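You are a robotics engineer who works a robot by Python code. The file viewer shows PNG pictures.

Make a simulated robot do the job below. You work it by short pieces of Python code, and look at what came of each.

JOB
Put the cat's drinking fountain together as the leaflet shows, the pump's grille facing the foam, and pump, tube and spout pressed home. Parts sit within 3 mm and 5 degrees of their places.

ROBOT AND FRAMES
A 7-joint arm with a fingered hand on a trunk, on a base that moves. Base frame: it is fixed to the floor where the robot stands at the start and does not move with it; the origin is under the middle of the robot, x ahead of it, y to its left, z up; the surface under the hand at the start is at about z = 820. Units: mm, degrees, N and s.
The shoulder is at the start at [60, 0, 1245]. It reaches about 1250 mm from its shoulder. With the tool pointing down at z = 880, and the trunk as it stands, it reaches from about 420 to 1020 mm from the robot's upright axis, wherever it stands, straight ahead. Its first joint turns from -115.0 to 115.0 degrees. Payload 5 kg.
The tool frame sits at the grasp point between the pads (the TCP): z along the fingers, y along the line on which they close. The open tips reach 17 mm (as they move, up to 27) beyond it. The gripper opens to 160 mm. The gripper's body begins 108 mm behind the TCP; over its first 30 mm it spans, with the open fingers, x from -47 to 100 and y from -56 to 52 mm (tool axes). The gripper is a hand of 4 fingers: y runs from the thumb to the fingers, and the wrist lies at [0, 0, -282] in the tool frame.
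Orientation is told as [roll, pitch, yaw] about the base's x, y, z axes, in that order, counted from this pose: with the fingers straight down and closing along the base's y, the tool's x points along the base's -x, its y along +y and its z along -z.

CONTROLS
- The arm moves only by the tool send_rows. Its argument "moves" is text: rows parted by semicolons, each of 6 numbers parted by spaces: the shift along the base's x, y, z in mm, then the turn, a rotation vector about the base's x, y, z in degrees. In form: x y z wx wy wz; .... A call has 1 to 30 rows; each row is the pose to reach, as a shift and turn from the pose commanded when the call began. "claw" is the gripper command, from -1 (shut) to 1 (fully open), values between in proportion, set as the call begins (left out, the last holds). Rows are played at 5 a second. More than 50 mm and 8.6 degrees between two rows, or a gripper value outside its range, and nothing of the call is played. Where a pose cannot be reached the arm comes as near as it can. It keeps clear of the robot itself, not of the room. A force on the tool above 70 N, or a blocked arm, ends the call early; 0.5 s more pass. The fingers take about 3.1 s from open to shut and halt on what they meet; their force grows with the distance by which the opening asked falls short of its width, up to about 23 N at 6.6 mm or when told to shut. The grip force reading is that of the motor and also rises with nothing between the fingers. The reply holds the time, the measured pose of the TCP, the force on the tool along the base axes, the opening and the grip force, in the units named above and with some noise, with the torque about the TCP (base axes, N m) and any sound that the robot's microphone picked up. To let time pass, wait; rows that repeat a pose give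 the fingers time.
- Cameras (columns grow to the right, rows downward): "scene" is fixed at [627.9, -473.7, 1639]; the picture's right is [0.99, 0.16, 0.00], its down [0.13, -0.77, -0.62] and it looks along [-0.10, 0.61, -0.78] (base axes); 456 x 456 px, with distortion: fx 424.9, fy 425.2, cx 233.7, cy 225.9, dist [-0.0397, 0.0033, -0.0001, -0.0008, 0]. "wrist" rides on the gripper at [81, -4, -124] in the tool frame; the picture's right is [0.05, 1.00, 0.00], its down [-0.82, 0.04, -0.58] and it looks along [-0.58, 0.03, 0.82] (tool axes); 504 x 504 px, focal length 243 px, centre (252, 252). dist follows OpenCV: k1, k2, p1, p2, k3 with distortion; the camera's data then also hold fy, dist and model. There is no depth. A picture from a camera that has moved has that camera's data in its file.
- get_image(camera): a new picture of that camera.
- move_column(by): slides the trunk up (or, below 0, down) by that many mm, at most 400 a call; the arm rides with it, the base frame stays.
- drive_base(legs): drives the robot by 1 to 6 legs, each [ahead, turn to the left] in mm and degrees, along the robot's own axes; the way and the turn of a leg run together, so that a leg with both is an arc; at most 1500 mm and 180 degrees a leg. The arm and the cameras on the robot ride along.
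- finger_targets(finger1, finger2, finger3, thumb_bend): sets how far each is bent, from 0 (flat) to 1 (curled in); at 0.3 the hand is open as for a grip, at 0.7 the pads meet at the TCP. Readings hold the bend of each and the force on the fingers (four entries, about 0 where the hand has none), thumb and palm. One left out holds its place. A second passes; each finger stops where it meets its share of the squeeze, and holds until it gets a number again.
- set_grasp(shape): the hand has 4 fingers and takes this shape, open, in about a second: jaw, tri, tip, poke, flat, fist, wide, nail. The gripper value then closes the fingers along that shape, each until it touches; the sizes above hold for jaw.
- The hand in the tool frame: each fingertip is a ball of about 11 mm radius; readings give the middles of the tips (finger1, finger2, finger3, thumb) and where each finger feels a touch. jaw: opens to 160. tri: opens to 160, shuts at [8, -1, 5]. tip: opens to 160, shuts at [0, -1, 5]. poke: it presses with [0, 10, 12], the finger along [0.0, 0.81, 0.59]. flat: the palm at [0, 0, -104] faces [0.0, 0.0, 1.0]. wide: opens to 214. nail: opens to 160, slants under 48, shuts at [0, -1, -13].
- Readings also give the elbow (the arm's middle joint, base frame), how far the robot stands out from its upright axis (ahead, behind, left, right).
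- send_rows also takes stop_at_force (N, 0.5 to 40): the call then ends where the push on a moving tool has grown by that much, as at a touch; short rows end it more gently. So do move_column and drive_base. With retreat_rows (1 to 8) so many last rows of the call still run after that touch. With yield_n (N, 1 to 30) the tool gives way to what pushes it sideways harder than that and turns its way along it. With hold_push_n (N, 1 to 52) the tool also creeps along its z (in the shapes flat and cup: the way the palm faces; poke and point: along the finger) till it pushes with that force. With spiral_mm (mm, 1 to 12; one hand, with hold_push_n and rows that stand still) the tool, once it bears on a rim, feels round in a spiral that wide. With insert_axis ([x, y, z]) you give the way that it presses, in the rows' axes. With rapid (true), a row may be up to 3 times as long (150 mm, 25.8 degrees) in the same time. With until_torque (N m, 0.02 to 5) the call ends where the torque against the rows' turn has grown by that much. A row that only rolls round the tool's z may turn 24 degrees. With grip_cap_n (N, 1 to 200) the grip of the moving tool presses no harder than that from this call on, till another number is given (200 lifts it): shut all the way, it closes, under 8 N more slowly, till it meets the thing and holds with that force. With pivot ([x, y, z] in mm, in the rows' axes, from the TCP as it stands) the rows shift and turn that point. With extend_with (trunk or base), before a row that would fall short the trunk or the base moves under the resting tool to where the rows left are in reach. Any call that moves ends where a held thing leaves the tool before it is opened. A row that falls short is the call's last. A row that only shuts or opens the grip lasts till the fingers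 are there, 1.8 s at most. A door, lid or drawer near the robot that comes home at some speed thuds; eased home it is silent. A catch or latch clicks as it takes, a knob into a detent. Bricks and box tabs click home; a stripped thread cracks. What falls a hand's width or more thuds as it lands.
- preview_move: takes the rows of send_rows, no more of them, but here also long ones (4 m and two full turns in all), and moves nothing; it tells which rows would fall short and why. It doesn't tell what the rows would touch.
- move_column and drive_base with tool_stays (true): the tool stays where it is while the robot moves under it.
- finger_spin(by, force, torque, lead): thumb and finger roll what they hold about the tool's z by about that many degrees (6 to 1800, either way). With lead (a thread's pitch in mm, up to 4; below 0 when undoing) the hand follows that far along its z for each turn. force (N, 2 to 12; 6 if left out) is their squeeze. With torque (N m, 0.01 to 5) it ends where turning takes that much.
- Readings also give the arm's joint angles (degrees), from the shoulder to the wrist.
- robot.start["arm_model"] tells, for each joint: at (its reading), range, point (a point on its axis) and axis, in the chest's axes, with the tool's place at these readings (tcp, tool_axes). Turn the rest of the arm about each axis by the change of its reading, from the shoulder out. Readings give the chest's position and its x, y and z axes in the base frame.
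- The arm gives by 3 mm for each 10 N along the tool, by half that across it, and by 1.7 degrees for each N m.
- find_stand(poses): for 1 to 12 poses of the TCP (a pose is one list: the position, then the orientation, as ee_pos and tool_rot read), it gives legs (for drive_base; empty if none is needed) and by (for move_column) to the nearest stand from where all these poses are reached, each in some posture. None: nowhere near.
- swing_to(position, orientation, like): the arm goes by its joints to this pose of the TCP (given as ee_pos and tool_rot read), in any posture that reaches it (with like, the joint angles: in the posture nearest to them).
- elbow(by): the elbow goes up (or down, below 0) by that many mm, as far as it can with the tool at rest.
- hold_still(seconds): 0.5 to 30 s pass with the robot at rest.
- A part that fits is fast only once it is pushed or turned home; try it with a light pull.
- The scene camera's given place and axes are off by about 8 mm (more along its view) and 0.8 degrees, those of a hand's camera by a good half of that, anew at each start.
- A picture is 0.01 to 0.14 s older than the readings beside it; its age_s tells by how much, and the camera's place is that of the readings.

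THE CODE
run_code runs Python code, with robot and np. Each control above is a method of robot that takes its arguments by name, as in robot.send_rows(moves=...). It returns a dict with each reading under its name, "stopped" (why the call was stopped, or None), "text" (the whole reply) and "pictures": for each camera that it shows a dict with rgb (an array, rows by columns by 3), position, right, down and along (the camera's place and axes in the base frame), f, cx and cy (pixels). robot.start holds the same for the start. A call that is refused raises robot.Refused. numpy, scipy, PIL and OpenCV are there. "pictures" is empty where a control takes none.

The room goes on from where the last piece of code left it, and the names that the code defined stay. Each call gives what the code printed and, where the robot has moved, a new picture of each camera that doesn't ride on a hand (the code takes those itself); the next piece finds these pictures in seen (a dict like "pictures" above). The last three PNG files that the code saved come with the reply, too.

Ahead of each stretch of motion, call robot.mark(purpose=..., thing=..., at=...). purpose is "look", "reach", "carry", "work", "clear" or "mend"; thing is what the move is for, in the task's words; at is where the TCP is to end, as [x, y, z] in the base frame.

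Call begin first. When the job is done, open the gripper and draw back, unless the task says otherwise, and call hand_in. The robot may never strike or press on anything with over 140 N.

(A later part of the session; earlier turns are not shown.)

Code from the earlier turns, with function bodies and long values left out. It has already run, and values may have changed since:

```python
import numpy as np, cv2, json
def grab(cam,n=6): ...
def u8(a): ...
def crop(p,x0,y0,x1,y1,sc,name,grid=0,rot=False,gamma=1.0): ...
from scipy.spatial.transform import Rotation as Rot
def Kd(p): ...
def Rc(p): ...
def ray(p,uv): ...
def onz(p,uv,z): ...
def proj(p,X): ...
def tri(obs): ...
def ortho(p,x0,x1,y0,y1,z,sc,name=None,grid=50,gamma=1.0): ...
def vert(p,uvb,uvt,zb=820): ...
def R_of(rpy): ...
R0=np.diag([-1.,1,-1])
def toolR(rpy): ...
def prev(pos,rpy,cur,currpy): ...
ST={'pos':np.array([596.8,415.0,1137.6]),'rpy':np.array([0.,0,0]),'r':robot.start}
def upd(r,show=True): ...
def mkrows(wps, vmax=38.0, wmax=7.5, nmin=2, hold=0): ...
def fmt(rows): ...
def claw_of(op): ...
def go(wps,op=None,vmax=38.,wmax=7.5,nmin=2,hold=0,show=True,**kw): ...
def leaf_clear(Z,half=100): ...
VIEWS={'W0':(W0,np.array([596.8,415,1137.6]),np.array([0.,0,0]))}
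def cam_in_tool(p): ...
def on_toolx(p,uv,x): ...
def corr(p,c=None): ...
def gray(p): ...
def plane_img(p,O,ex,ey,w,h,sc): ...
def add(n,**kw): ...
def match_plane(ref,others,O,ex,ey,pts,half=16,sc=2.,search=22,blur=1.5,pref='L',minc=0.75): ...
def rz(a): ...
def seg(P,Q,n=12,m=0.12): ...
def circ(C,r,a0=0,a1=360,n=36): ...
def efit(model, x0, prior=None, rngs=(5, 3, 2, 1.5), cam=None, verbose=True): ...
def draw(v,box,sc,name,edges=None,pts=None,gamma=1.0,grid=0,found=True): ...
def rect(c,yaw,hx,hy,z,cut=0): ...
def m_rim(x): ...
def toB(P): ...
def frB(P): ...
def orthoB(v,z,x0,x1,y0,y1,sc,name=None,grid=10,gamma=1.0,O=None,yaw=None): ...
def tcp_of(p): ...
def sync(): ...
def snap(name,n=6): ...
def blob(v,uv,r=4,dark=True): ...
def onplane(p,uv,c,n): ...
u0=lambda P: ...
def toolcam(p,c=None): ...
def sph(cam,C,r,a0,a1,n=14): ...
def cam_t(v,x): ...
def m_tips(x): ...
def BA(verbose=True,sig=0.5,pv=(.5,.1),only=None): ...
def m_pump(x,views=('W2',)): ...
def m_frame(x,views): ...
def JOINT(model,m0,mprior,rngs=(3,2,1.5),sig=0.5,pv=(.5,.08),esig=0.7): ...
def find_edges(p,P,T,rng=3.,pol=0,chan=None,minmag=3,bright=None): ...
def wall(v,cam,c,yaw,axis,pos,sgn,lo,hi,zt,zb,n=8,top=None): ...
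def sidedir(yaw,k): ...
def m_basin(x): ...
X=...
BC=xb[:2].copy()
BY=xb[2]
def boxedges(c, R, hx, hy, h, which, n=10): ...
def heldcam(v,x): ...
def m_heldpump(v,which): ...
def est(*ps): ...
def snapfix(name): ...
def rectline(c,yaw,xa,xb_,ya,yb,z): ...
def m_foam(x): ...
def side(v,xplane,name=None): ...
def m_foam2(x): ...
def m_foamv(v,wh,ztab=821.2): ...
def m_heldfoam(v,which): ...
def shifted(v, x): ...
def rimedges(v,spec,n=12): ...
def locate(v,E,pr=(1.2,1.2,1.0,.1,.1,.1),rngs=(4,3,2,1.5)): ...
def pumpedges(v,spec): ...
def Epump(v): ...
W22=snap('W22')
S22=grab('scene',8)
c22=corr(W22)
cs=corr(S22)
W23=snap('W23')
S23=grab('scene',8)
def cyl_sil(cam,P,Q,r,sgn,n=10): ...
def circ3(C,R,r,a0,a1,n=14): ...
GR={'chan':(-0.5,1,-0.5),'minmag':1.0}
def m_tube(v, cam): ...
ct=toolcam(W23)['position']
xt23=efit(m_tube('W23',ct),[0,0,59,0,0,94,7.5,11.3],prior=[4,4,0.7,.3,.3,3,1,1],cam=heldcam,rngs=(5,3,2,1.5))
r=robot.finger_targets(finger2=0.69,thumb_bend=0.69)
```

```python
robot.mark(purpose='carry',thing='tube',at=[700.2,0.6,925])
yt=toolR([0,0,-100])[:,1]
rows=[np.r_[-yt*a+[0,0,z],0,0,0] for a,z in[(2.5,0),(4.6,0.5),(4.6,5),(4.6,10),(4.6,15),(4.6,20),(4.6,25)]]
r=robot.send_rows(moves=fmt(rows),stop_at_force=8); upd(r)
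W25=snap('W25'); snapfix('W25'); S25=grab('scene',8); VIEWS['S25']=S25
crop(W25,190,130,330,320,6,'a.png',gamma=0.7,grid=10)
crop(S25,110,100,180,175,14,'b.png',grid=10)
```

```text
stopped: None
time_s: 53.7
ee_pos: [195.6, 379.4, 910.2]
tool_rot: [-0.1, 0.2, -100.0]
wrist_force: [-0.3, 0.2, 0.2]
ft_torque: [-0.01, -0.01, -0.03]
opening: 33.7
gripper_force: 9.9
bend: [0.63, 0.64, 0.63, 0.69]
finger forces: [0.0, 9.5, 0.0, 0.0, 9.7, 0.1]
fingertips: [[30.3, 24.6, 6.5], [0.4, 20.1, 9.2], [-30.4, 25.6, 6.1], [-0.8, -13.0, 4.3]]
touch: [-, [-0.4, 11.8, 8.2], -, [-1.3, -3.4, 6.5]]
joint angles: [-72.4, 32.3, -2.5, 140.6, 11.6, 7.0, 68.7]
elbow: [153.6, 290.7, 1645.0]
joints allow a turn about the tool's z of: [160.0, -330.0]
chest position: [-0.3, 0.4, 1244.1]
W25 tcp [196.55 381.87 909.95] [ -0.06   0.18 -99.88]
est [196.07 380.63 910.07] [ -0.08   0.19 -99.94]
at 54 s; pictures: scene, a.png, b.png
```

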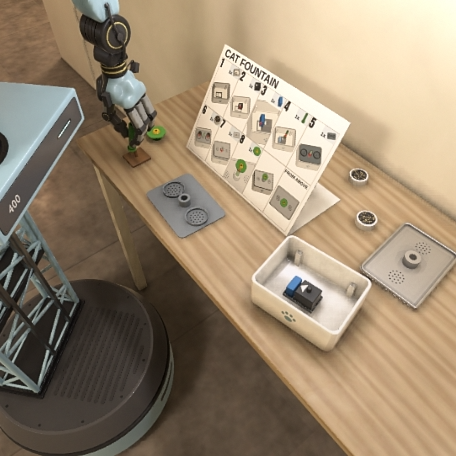

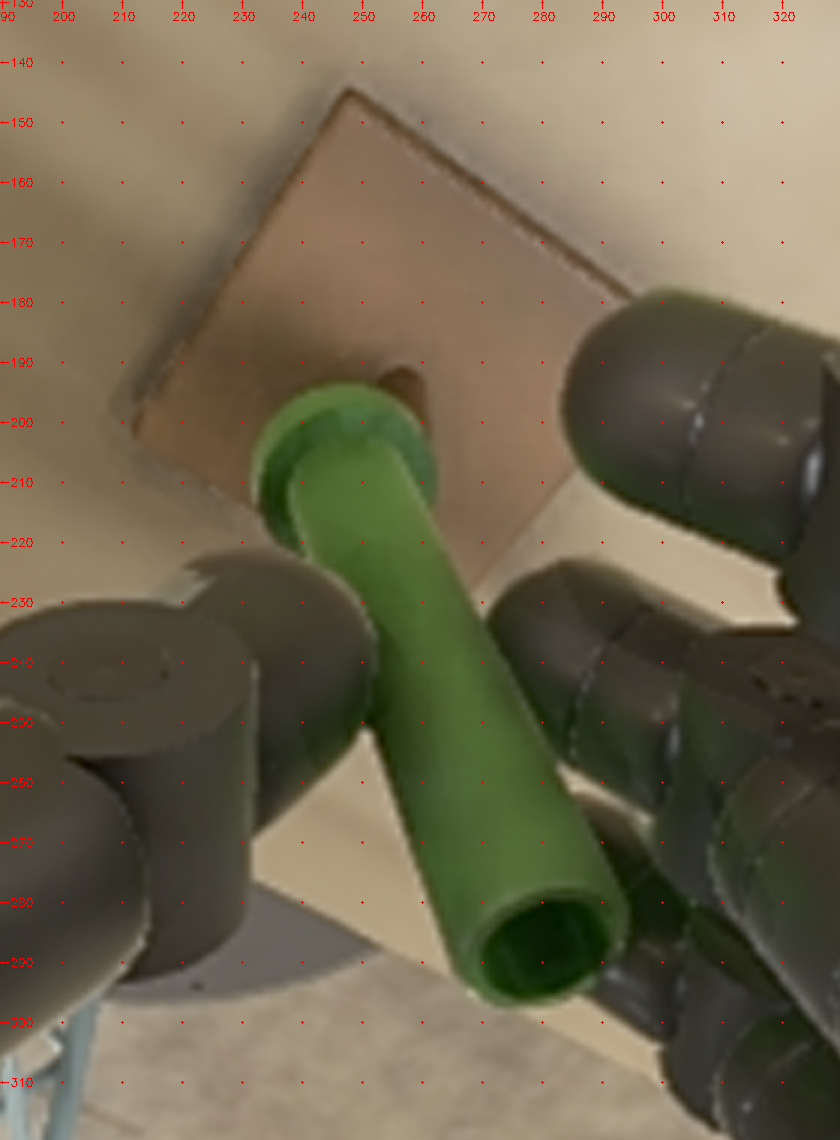

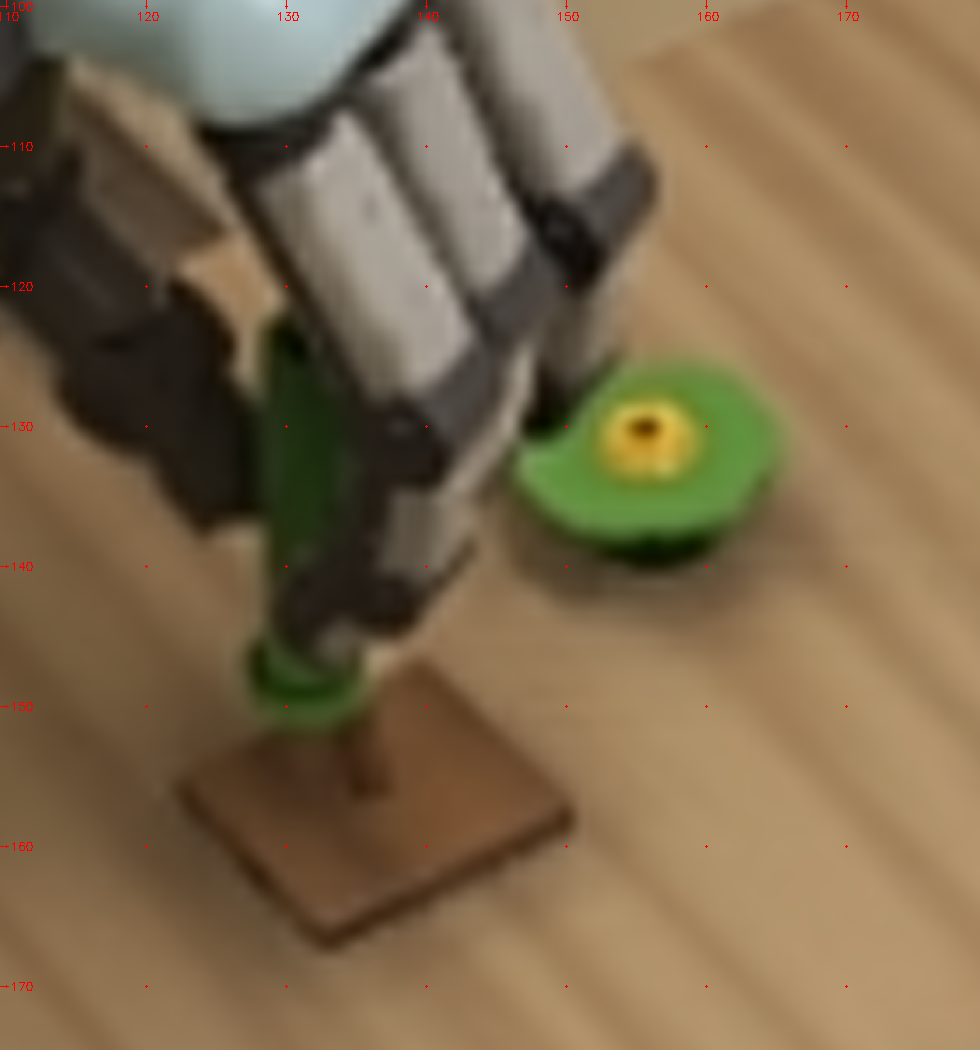

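```python
def m_tube2(v,cam):
    def m(x):
        R=np.diag([1.,-1,-1])@Rot.from_rotvec([x[3],x[4],0],degrees=True).as_matrix(); a=R[:,2]; b=x[:3]; L,r,rf=x[5:8]
        E=[(v,cyl_sil(cam,b+a*h0,b+a*h1,r,s,8),GR) for s in(1,-1) for h0,h1 in[(16,30),(66,L-2)]]
        E+=[(v,circ3(b+a*L,R,r,110,250),GR),(v,circ3(b,R,rf,-80,80,18),GR)]
        return E
    return m
x0=xt23.copy(); x0[:5]=[-1.8,-5,59.5,10,0]
xt25=efit(m_tube2('W25',ct),x0,prior=[4,6,0.7,5,4,.05,.02,.02],cam=heldcam,rngs=(7,5,3,2,1.5))
draw('W25',(190,160,330,320),7,'a.png',gamma=0.7)
xt23b=efit(m_tube2('W23',ct),xt23,prior=[4,6,0.7,5,4,.05,.02,.02],cam=heldcam,rngs=(3,2,1.5))
```

```text
fit [-1.57 -5.08 58.35 11.91 -1.91 91.09  7.74 11.84] 
 sd [0.31 0.14 0.82 0.19 0.46 0.05 0.02 0.02] medres px 0.19 n 65
fit [-1.89 -0.97 59.31 -0.21 -0.3  91.09  7.74 11.83] 
 sd [0.25 0.13 0.58 0.11 0.3  0.05 0.02 0.02] medres px 0.19 n 66
at 54 s; pictures: a.png
```

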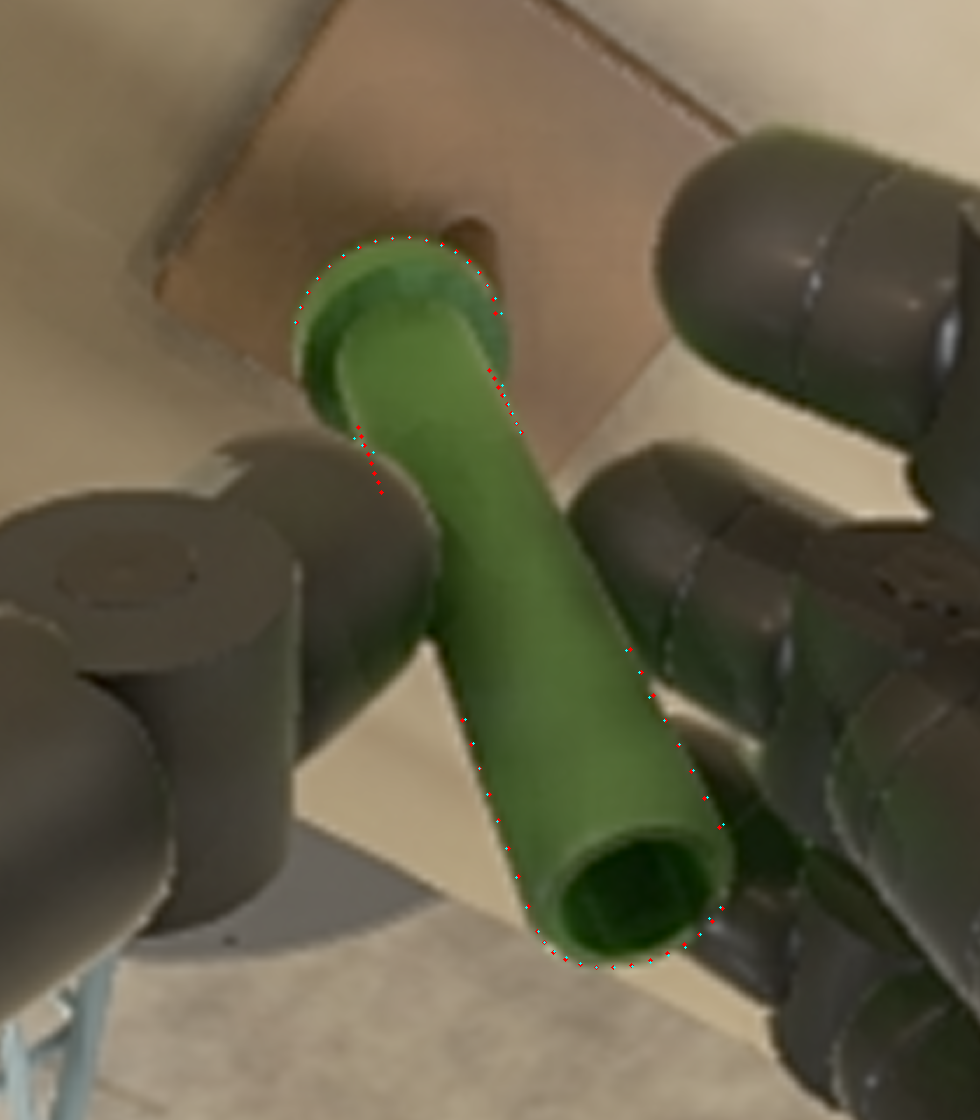

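```python
def tube_axis(x): return (np.diag([1.,-1,-1])@Rot.from_rotvec([x[3],x[4],0],degrees=True).as_matrix())[:,2]
def upright(a_tool,Rt):
    a=Rt@a_tool; ax=np.cross(a,[0,0,1.]); ang=np.arcsin(np.linalg.norm(ax))
    Rn=Rot.from_rotvec(ax/(np.linalg.norm(ax)+1e-12)*ang).as_matrix()@Rt
    return Rn,Rot.from_matrix(Rn@R0).as_euler('xyz',degrees=True)
Rn,rpyT=upright(tube_axis(xt25),toolR([0,0,-100])); print(rpyT)
tgt=np.r_[BC,898]-Rn@xt25[:3]; print(tgt)
p0=ST['pos'].copy(); ST['yaw']=-100
mid=lambda f: np.array([0,0,-100])*(1-f)+rpyT*f
wps=[([p0[0]+40,p0[1]-25,955],mid(0.08)),([450,195,992],mid(0.5)),([650,35,988],mid(0.95)),(tgt,rpyT)]
rows,Z=mkrows(wps,vmax=40); print(Z); print(leaf_clear(Z,75).min())
pv=robot.preview_move(moves=fmt(rows))['text']; print(pv)
assert 'every row is in reach' in pv and leaf_clear(Z,75).min()>25
go(wps,vmax=40,hold=1)
W26=snap('W26'); snapfix('W26'); S26=grab('scene',8); VIEWS['S26']=S26
xt26=efit(m_tube2('W26',ct),xt25,prior=[4,6,0.7,5,4,.05,.02,.02],cam=heldcam,rngs=(7,5,3,2,1.5))
draw('W26',(170,130,330,320),6,'a.png',gamma=0.7)
crop(W26,0,0,504,504,2,'b.png')
crop(S26,270,230,350,325,11,'c.png',grid=10)
```

```text
[  11.92   -1.9  -100.2 ]
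[693.85   5.25 956.06]
[[ 203.35  376.3   920.39    0.11    0.12  -99.96]
 [ 219.44  366.39  941.85    0.53   -0.03  -99.99]
 [ 247.3   348.08  959.2     1.23   -0.21 -100.02]
 [ 277.5   326.84  968.75    1.95   -0.36 -100.04]
 [ 307.63  304.7   976.27    2.64   -0.47 -100.05]
 [ 337.7   281.99  982.17    3.32   -0.57 -100.06]
 [ 367.74  258.92  986.64    4.01   -0.67 -100.07]
 [ 397.78  235.62  989.78    4.7    -0.76 -100.08]
 [ 427.84  212.21  991.59    5.41   -0.86 -100.09]
 [ 457.95  188.8   992.      6.16   -0.98 -100.1 ]
 [ 487.75  164.99  991.91    6.98   -1.11 -100.12]
 [ 517.26  140.82  991.68    7.85   -1.25 -100.13]
 [ 546.67  116.53  991.29    8.73   -1.39 -100.14]
 [ 576.14   92.32  990.69    9.59   -1.53 -100.16]
 [ 605.87   68.44  989.84   10.38   -1.65 -100.17]
 [ 636.09   45.2   988.67   11.07   -1.76 -100.18]
 [ 666.04   23.74  981.41   11.57   -1.84 -100.19]
 [ 685.08   10.99  964.33   11.82   -1.88 -100.2 ]
 [ 693.85    5.25  956.06   11.92   -1.9  -100.2 ]]
86.3089656764679
every row is in reach
fingertips at the last pose, as now bent (base frame): [[726.0, 30.0, 954.0], [716.0, 1.0, 952.0], [715.0, -29.0, 955.0], [683.0, 7.0, 950.0]]
stopped: None
time_s: 58.0
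ee_pos: [695.0, 5.0, 954.3]
tool_rot: [11.9, -1.9, -100.3]
wrist_force: [0.4, -0.7, 0.0]
ft_torque: [-0.01, -0.04, 0.01]
opening: 34.0
gripper_force: 9.9
bend: [0.63, 0.64, 0.63, 0.69]
finger forces: [0.0, 9.4, 0.1, 0.0, 9.5, 0.0]
fingertips: [[30.3, 24.6, 6.5], [0.4, 20.1, 9.2], [-30.4, 25.6, 6.1], [-0.8, -13.0, 4.3]]
touch: [-, [-0.5, 12.8, 8.1], -, [-0.9, -3.1, 5.2]]
joint angles: [-7.2, 36.6, -6.0, 116.4, -2.9, 16.0, 15.6]
elbow: [390.4, 36.4, 1619.3]
joints allow a turn about the tool's z of: [220.0, -240.0]
chest position: [-0.4, 0.4, 1244.1]
W26 tcp [694.17   5.75 955.55] [  11.94   -1.85 -100.35]
est [694.59   5.37 954.92] [  11.92   -1.88 -100.32]
fit [-0.78 -5.15 56.73 11.99 -1.34 91.09  7.75 11.84] 
 sd [0.3  0.13 0.79 0.19 0.44 0.05 0.02 0.02] medres px 0.13 n 64
at 58 s; pictures: scene, a.png, b.png, c.png
```

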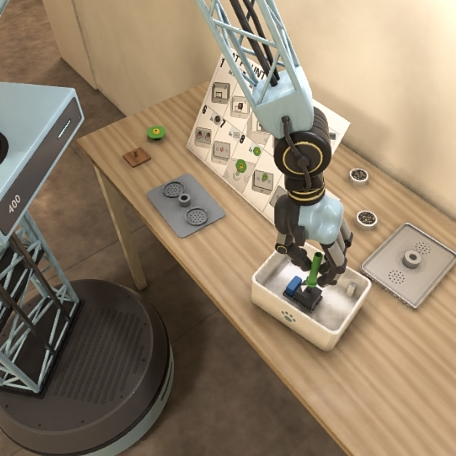

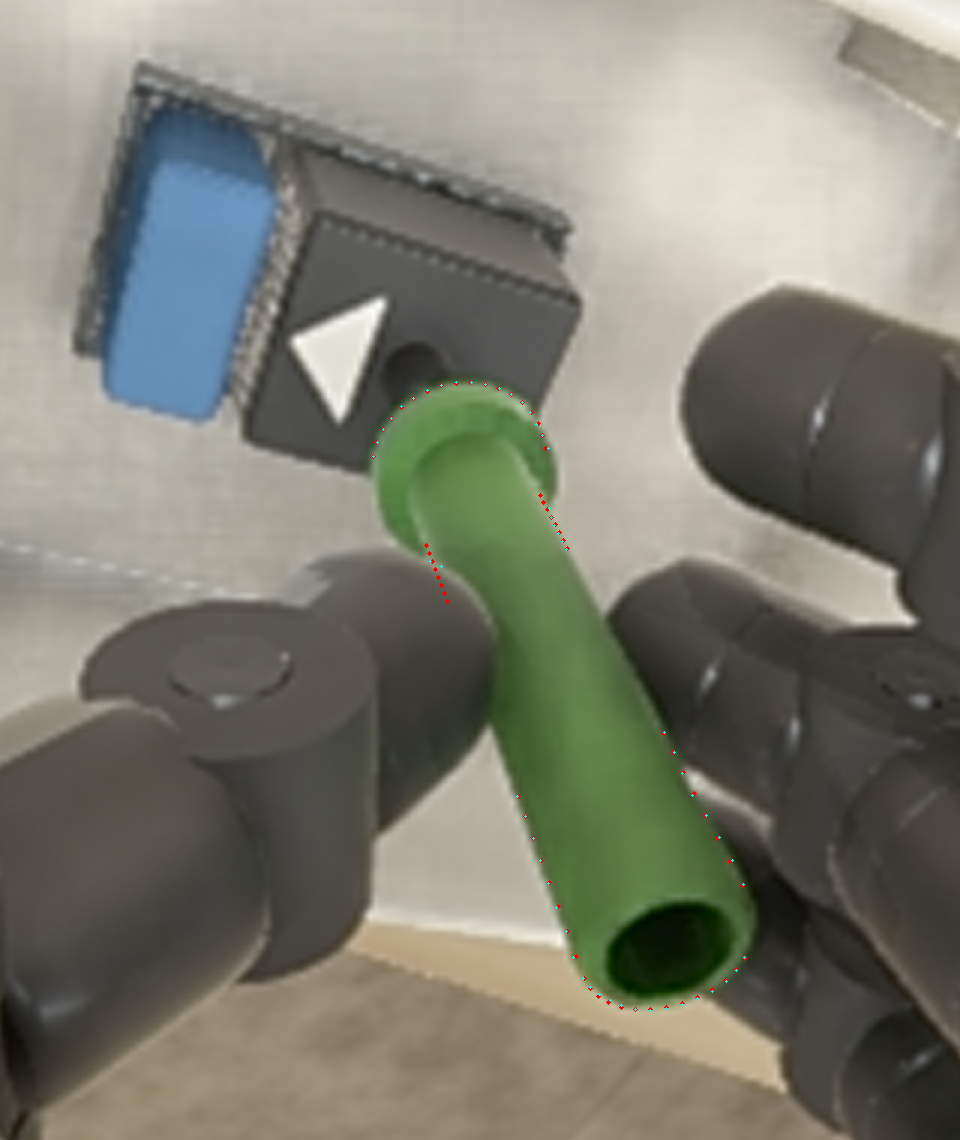

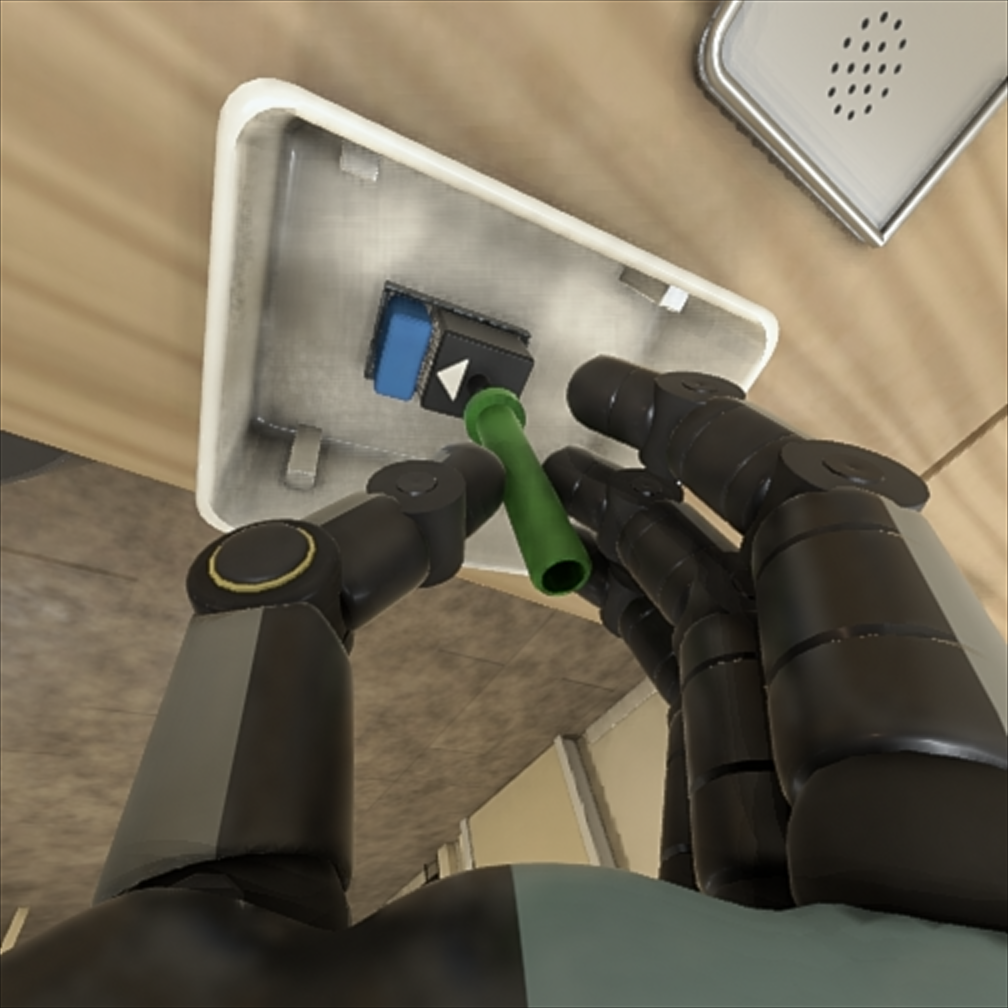

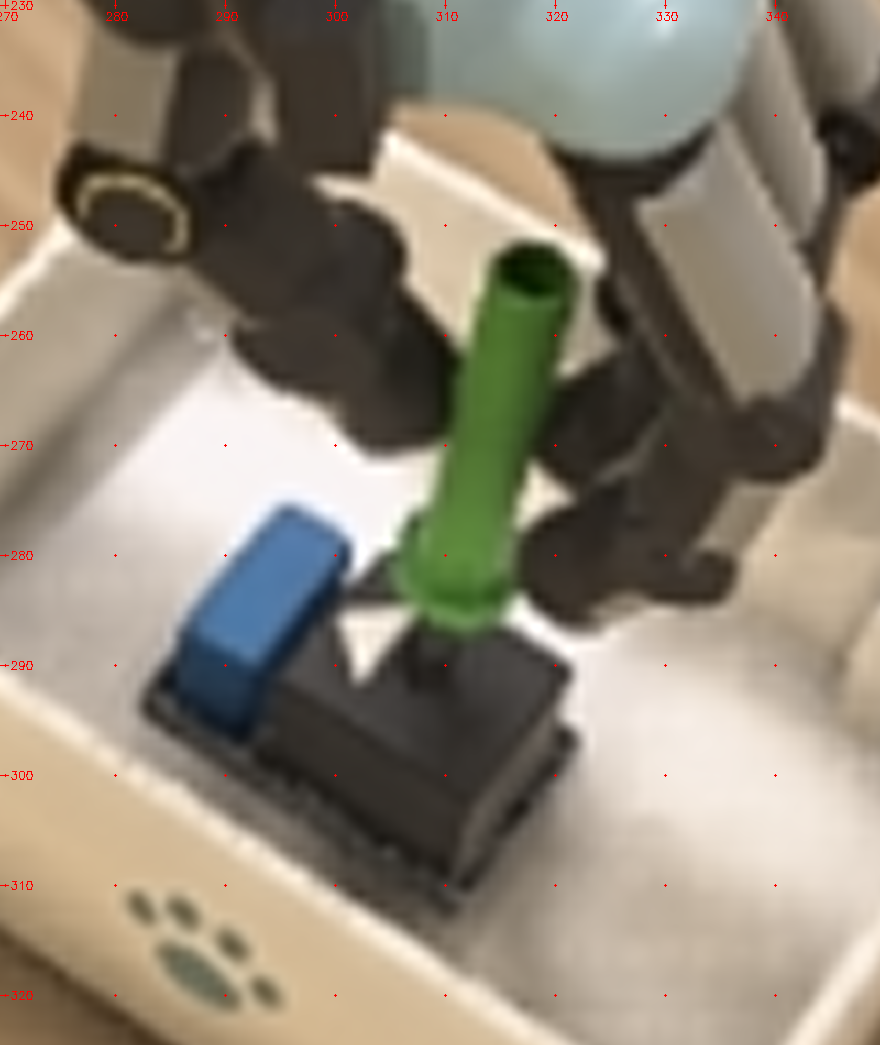

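```python
def Ebasin_m100(v):
    cam=VIEWS[v]['position']
    return rimedges(v,[('i',1,0,1),('o',2,0,1),('i',2,0,1),('o',0,0.72,1),('i',0,0.72,1)])+pumpedges(v,[('t',1),('t',0,0.5,1),('t',3,0,0.35)])
t26,r26=locate('W26',Ebasin_m100('W26'))
draw('W26',(80,20,420,300),3.5,'b.png')
def camfix(v,x): return shifted(v,VIEWS[v]['fix']) if 'fix' in VIEWS[v] else corr(VIEWS[v])
def m_tubeW(wv,sv):
    def m(x):
        R=Rot.from_rotvec([x[3],x[4],0],degrees=True).as_matrix(); a=R[:,2]; b=x[:3]; L,r,rf=x[5:8]; E=[]
        cw=VIEWS[wv]['position']; az=np.degrees(np.arctan2(*(cw-b)[1::-1]))
        E+=[(wv,cyl_sil(cw,b+a*h0,b+a*h1,r,s,8),GR) for s in(1,-1) for h0,h1 in[(14,22),(66,L-2)]]
        E+=[(wv,circ3(b+a*L,R,r,az+110,az+250),GR),(wv,circ3(b,R,rf,az-80,az+80,18),GR)]
        cw=VIEWS[sv]['position']; az=np.degrees(np.arctan2(*(cw-b)[1::-1]))
        E+=[(sv,cyl_sil(cw,b+a*20,b+a*(L-3),r,s,10),GR) for s in(1,-1)]
        E+=[(sv,circ3(b+a*L,R,r,az+120,az+240,8)),(sv,circ3(b,R,rf,az-70,az+70,10),GR)]
        return E
    return m
b0=t26+toolR(r26)@xt25[:3]; print(b0,toolR(r26)@tube_axis(xt25))
xw=efit(m_tubeW('W26','S26'),np.r_[b0,0,0,92,7.74,11.8],prior=[3,3,3,3,3,3,.3,.5],cam=camfix,rngs=(3,2,1.5))
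print('bottom in basin',toB(xw[:3]))
draw('S26',(290,240,335,300),16,'a.png')
```

```text
fit [ 0.39  0.27 -0.33 -0.07  0.02  0.04] 
 sd [0.15 0.16 0.2  0.12 0.09 0.07] medres px 0.3 n 82
tcp [694.57   6.01 955.21] [  11.93   -1.92 -100.31] in basin [ -7.55   2.07 955.21]
[700.91   1.29 897.15] [-0.  0.  1.]
fit [700.77   2.09 898.03  -0.54   0.1   91.63   7.76  11.68] 
 sd [0.13 0.24 0.6  0.28 0.13 0.66 0.07 0.2 ] medres px 0.16 n 100
bottom in basin [ -0.23   1.62 898.03]
at 58 s; pictures: b.png, a.png
```

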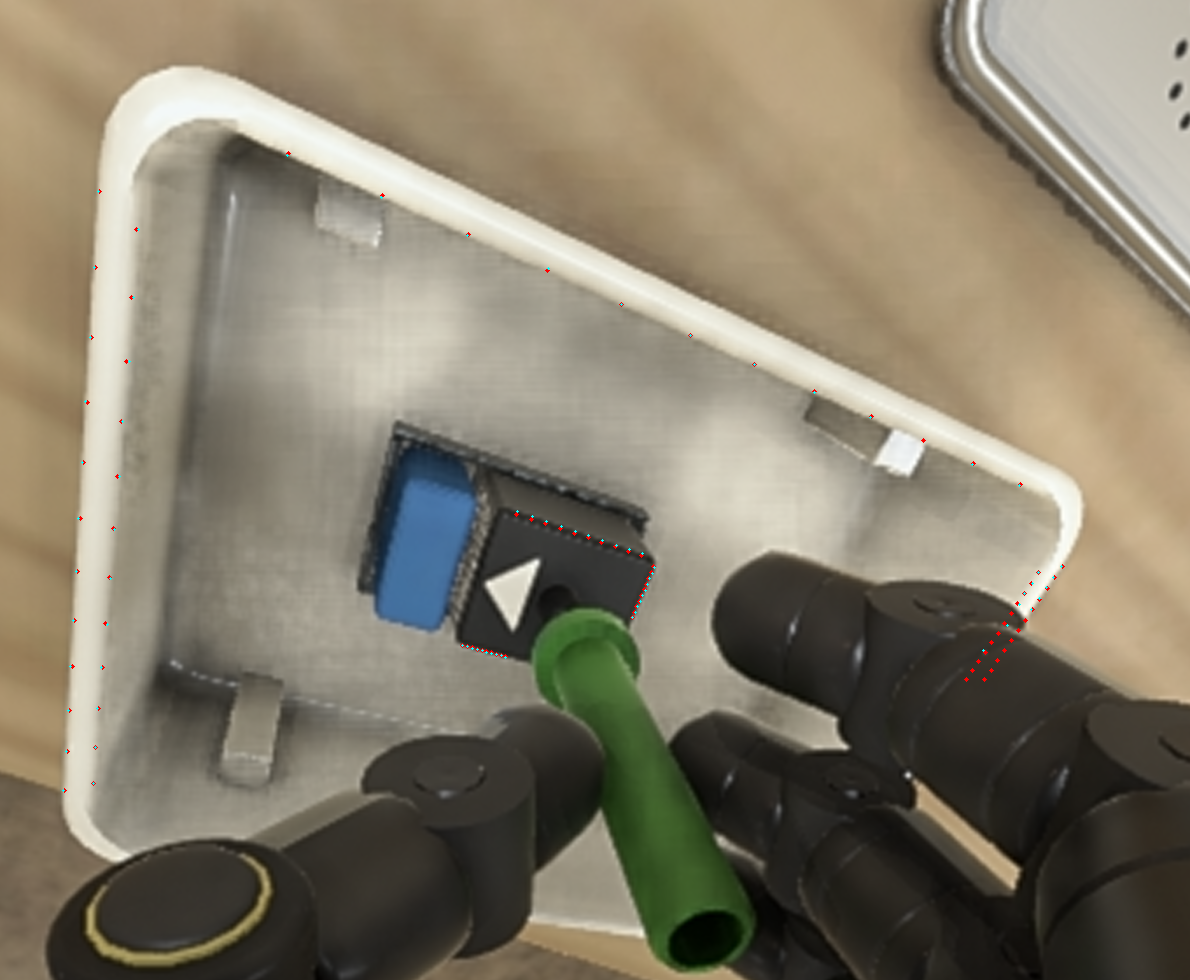

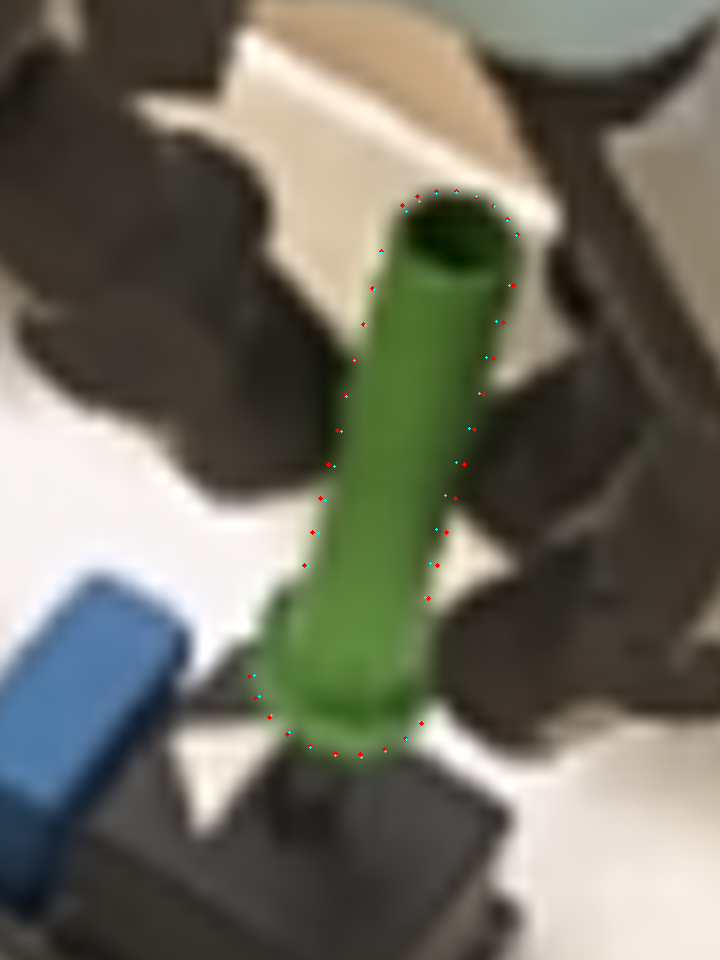

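```python
robot.mark(purpose='work',thing='tube',at=[694,4.6,921])
dv=rz(BY)@np.array([0.4,-1.4,0])
rows=[np.r_[dv*a+[0,0,-z],0,0,0] for a,z in[(0.5,4),(1,9),(1,14),(1,18),(1,21),(1,24),(1,27),(1,30),(1,32.5),(1,35),(1,37),(1,39)]]
r=robot.send_rows(moves=fmt(rows),stop_at_force=5); upd(r)
W27=snap('W27'); snapfix('W27'); S27=grab('scene',8); VIEWS['S27']=S27
crop(W27,170,130,330,320,6,'a.png',gamma=0.7)
crop(S27,270,230,350,325,11,'c.png',grid=10)
```

```text
stopped: stopped in row 12: the force on the tool changed by as much as was asked; the commanded pose now lies on the row's line, as far along as the tool got
time_s: 61.0
ee_pos: [693.2, 2.7, 921.1]
tool_rot: [12.0, -1.9, -100.3]
wrist_force: [-0.7, -1.1, 1.5]
ft_torque: [-0.02, 0.04, 0.0]
opening: 33.5
gripper_force: 10.2
bend: [0.63, 0.64, 0.63, 0.69]
finger forces: [0.0, 9.6, 0.1, 0.1, 10.5, 0.0]
fingertips: [[30.3, 24.6, 6.5], [0.4, 20.1, 9.2], [-30.4, 25.6, 6.1], [-0.8, -13.0, 4.3]]
touch: [-, [-0.7, 12.4, 8.0], -, [-1.0, -3.2, 5.7]]
joint angles: [-7.0, 39.9, -5.9, 116.3, -2.7, 12.7, 15.7]
elbow: [410.8, 35.2, 1601.3]
joints allow a turn about the tool's z of: [220.0, -250.0]
chest position: [-0.3, 0.2, 1244.1]
heard: snap
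stopped in row 12: the force on the tool changed by as much as was asked; the commanded pose now lies on the row's line, as far along as the tool got
W27 tcp [693.42   3.65 922.28] [  11.97   -1.8  -100.31]
est [693.31   3.18 921.69] [  11.98   -1.85 -100.3 ]
at 61 s; pictures: scene, a.png, c.png
```

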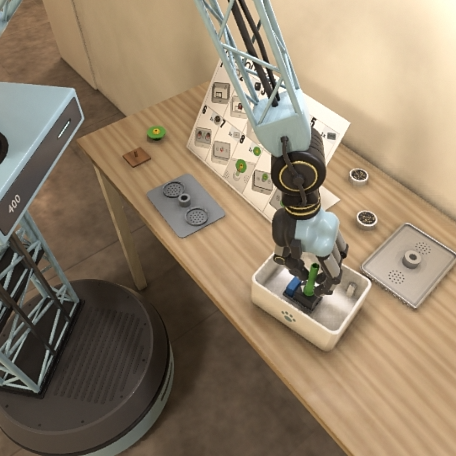

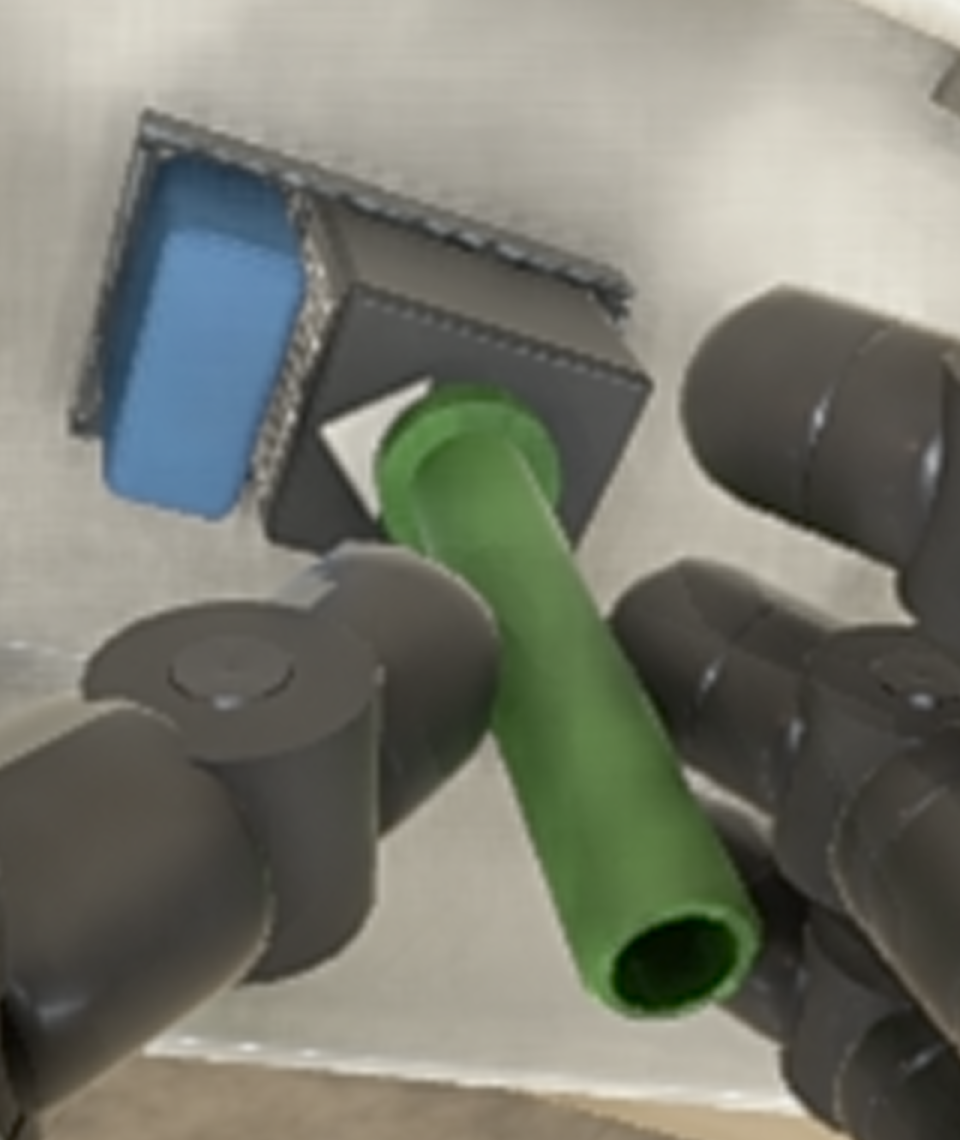

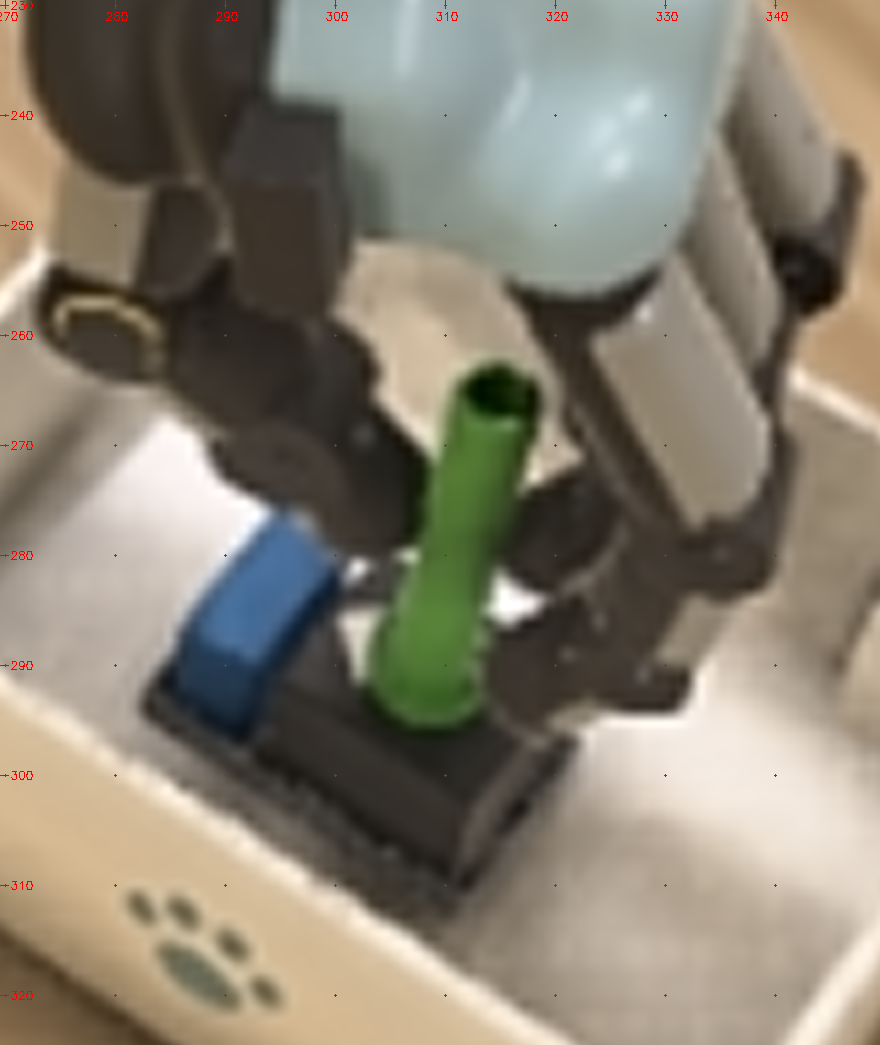

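```python
r=robot.send_rows(moves='0 0 1.5 0 0 0; 0 0 2.6 0 0 0; 0 0 2.6 0 0 0; 0 0 2.6 0 0 0'); upd(r)
# tray: fit from the earlier views
def m_tray(x):
    c,yaw,hx,hy,z=x[:2],x[2],x[3],x[4],x[5]; zc,ro,ri=x[6:9]; rr=rect(c,yaw,hx,hy,z,12); E=[]
    for k in range(4): E.append(('S22',seg(*rr[k],12,0.03),{'chan':(-1,0,1),'minmag':1}))
    P,Q=rr[0]; E+=[('W1',seg(P+(Q-P)*0.3,Q,10,0.03),{'chan':(-1,0,1),'minmag':1}),('W2',seg(P+(Q-P)*0.35,Q,10,0.03),{'chan':(-1,0,1),'minmag':1})]
    P,Q=rr[1]; E+=[('W1',seg(P,P+(Q-P)*0.7,10,0.03),{'chan':(-1,0,1),'minmag':1}),('W2',seg(P,P+(Q-P)*0.4,10,0.03),{'chan':(-1,0,1),'minmag':1})]
    E+=[('W1',circ(np.r_[c,zc],ri,n=20)),('S22',circ(np.r_[c,zc],ri,n=12)),('W1',circ(np.r_[c,zc],ro,-130,50,n=14))]
    return E
print(X['trayhole'],X['traycol'])
for uv in[(146,194),(187.5,172.3),(225.3,214),(181.5,238.7)]: print(onz(corr(S22),uv,824))
xtr=efit(m_tray,[377,231,-45,93,68,824,846,15,8.7],prior=[9,9,5,5,5,2,4,2,2],cam=camfix,rngs=(4,3,2,1.5))
draw('S22',(140,165,232,245),10,'a.png'); draw('W1',(340,0,504,160),6,'b.png')
```

```text
stopped: None
time_s: 61.8
ee_pos: [694.0, 3.4, 921.4]
tool_rot: [11.8, -1.9, -100.3]
wrist_force: [-1.3, -1.8, -3.2]
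mean force: [-1.56, -1.84, -2.91]
ft_torque: [0.0, 0.02, -0.01]
opening: 33.8
gripper_force: 8.5
bend: [0.63, 0.64, 0.63, 0.69]
finger forces: [0.0, 7.9, 0.0, 0.1, 9.8, 0.1]
fingertips: [[30.3, 24.6, 6.5], [-0.3, 19.8, 9.4], [-30.4, 25.6, 6.1], [-0.8, -13.0, 4.3]]
touch: [-, [-0.8, 11.8, 8.0], -, [-0.9, -3.0, 6.0]]
joint angles: [-7.0, 39.8, -5.9, 116.2, -2.7, 13.0, 15.7]
elbow: [413.3, 38.2, 1600.4]
joints allow a turn about the tool's z of: [220.0, -250.0]
chest position: [-0.1, 0.2, 1244.1]
[417.23 190.81 824.67] [377.03 231.22 846.21]
[270.3  246.36 824.  ]
[358.13 343.06 824.  ]
[486.6  212.46 824.  ]
[397.46 118.97 824.  ]
fit [377.18 232.   -45.52  94.19  68.77 822.98 845.87  15.13   8.61] 
 sd [0.32 0.33 0.14 0.29 0.18 0.56 0.6  0.13 0.1 ] medres px 0.08 n 143
at 62 s; pictures: scene, a.png, b.png
```

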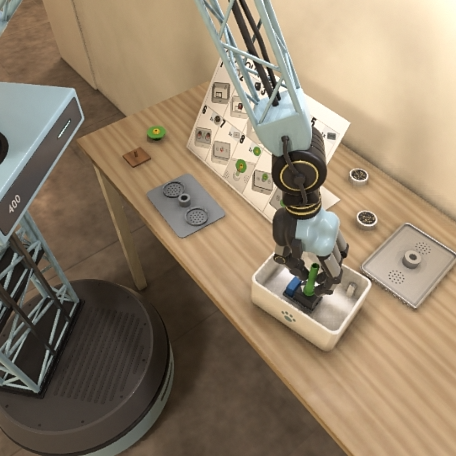

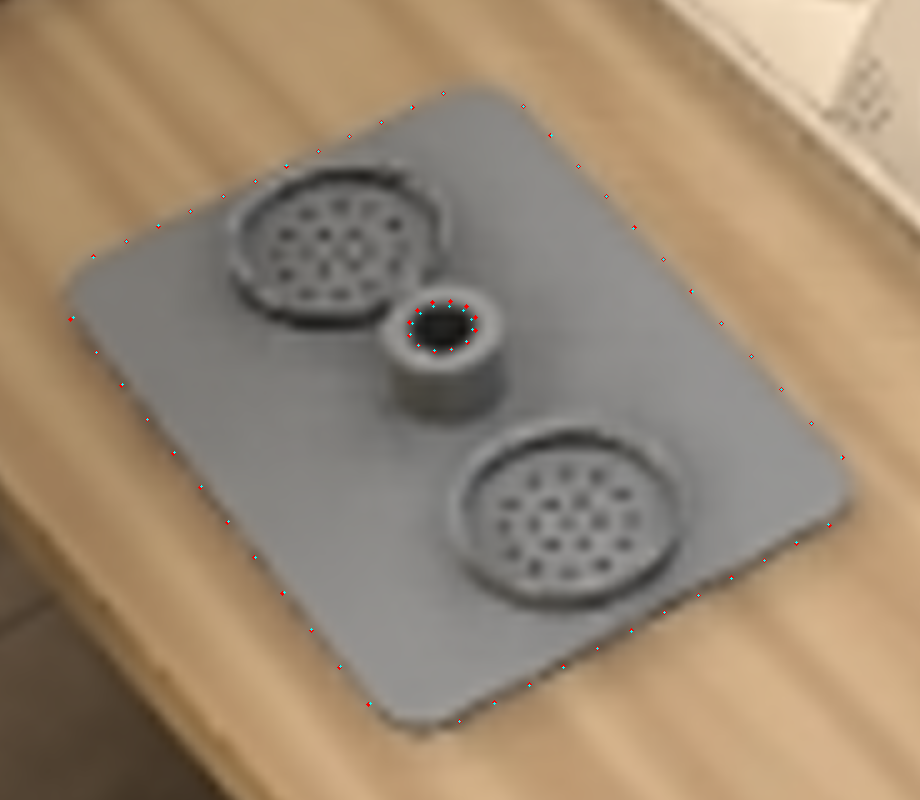

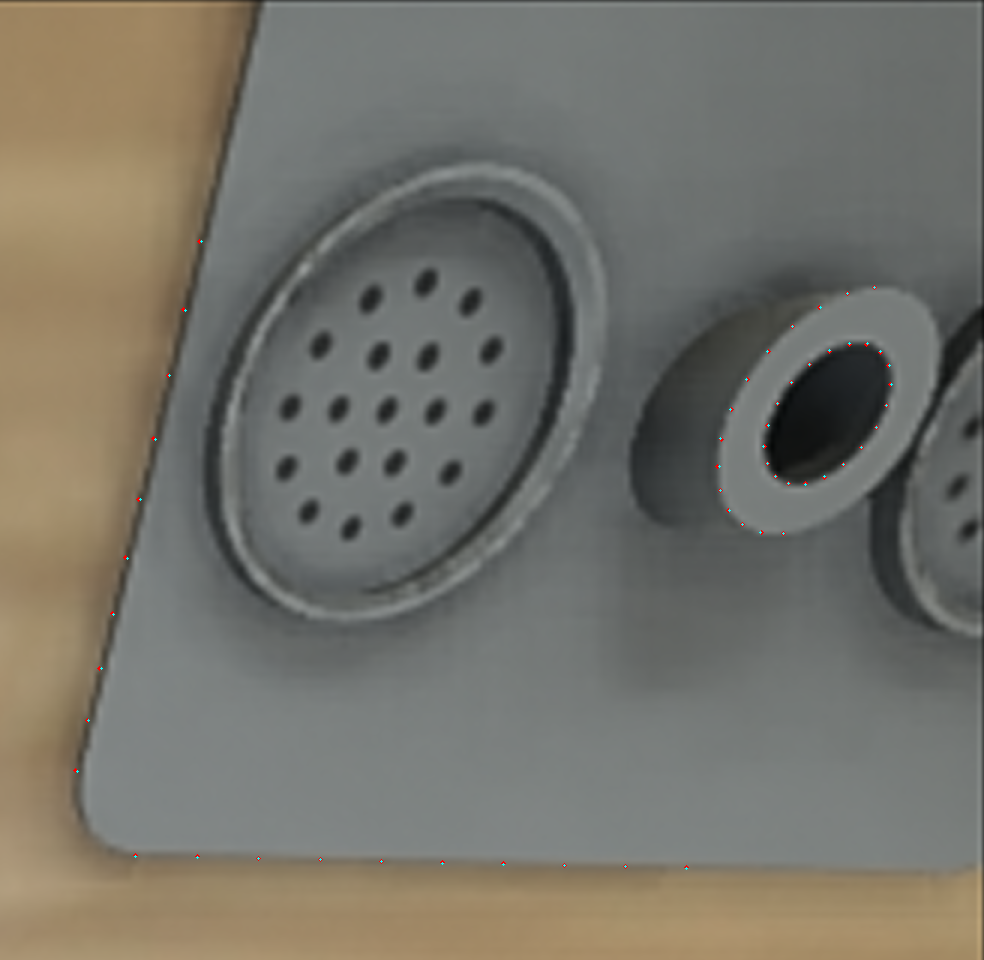

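```python
p0=np.array([693.6,3.4,921.5])
robot.mark(purpose='clear',thing='tube',at=[693.6,3.4,985])
r=robot.send_rows(moves='0 0 -1.8 0 0 0; 0 0 -1.8 0 0 0',claw=claw_of(46)); upd(r)
assert max(r['finger forces'])<1.0
ST['pos']=est(p0,r['ee_pos']); ST['rpy']=np.array([11.95,-1.87,-100.3]); ST['yaw']=-100.3
yT=xtr[2]
wps=[([p0[0],p0[1],965],[11,-1.7,-100]),([p0[0]-18,p0[1]+12,992],[9,-1.3,-97]),([520,130,985],[3,-0.4,-68]),([400,216,945],[0.2,0,-48]),([xtr[0],xtr[1],910],yT)]
rows,Z=mkrows(wps,vmax=40); print(Z); print(leaf_clear(Z,75).min())
pv=robot.preview_move(moves=fmt(rows))['text']; print(pv)
assert 'every row is in reach' in pv and leaf_clear(Z,75).min()>25
robot.mark(purpose='reach',thing='filter tray',at=[float(xtr[0]),float(xtr[1]),845])
go(wps,vmax=40,hold=1)
W28=snap('W28'); snapfix('W28'); S28=grab('scene',8); VIEWS['S28']=S28
draw('W28',(0,0,504,504),2.4,'a.png',edges=[rectline(xtr[:2],xtr[2],-xtr[3],xtr[3],-xtr[4],xtr[4],823),circ(np.r_[xtr[:2],846],15.1)[0]])
draw('S28',(270,245,350,325),11,'b.png',edges=[[np.r_[BC,864],np.r_[BC,956]],circ(np.r_[BC,956],7.5)[0]])
```

```text
stopped: None
time_s: 62.7
ee_pos: [693.7, 2.6, 921.7]
tool_rot: [11.9, -1.9, -100.3]
wrist_force: [0.2, 0.3, -0.2]
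ft_torque: [-0.03, 0.0, 0.0]
opening: 14.8
gripper_force: 0.0
bend: [0.62, 0.63, 0.62, 0.68]
finger forces: [0.1, 0.0, 0.0, 0.0, 0.2, 0.0]
fingertips: [[30.0, 26.8, 6.8], [0.5, 21.5, 9.8], [-29.8, 26.7, 7.5], [0.2, -14.9, 3.4]]
joint angles: [-7.0, 40.0, -5.9, 116.2, -2.7, 12.8, 15.7]
elbow: [411.8, 40.1, 1599.4]
joints allow a turn about the tool's z of: [220.0, -250.0]
chest position: [-0.2, 0.3, 1244.1]
[[ 693.65    3.03  935.16   11.83   -1.85 -100.27]
 [ 693.6     3.38  964.22   11.03   -1.71 -100.01]
 [ 674.52   16.14  992.      8.92   -1.29  -96.81]
 [ 642.99   38.66  991.52    7.13   -1.    -91.08]
 [ 611.85   61.71  990.48    5.84   -0.8   -85.17]
 [ 580.85   84.91  989.04    4.79   -0.65  -79.24]
 [ 549.83  108.06  987.2     3.85   -0.52  -73.4 ]
 [ 518.66  130.97  984.89    2.96   -0.39  -67.76]
 [ 487.5   153.5   980.24    2.09   -0.26  -62.23]
 [ 456.73  175.61  972.16    1.3    -0.14  -56.81]
 [ 426.69  197.07  960.45    0.63   -0.04  -51.81]
 [ 398.27  217.22  943.62    0.18    0.    -47.79]
 [ 383.01  227.94  921.56    0.03    0.    -46.07]
 [ 377.18  232.    910.      0.      0.    -45.52]]
73.71215114901906
every row is in reach
fingertips at the last pose, as now bent (base frame): [[377.0, 274.0, 904.0], [395.0, 249.0, 902.0], [419.0, 231.0, 904.0], [366.0, 221.0, 907.0]]
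stopped: None
time_s: 66.1
ee_pos: [377.9, 232.6, 909.6]
tool_rot: [-0.1, -0.2, -45.8]
wrist_force: [0.0, 0.1, -0.8]
ft_torque: [-0.02, 0.01, 0.0]
opening: 45.4
gripper_force: 0.1
bend: [0.59, 0.58, 0.59, 0.59]
finger forces: [0.1, 0.0, 0.0, 0.1, 0.0, 0.0]
fingertips: [[29.4, 33.3, 6.3], [0.0, 32.5, 7.4], [-30.0, 34.1, 5.7], [-0.8, -34.8, 3.7]]
joint angles: [-33.7, 31.8, 3.0, 141.8, -15.8, 6.7, 7.7]
elbow: [307.3, 166.8, 1646.4]
joints allow a turn about the tool's z of: [250.0, -240.0]
chest position: [0.1, 0.3, 1244.1]
W28 tcp [376.09 232.86 913.05] [ -0.14  -0.33 -45.71]
est [376.99 232.73 911.33] [ -0.12  -0.26 -45.76]
at 66 s; pictures: scene, a.png, b.png
```

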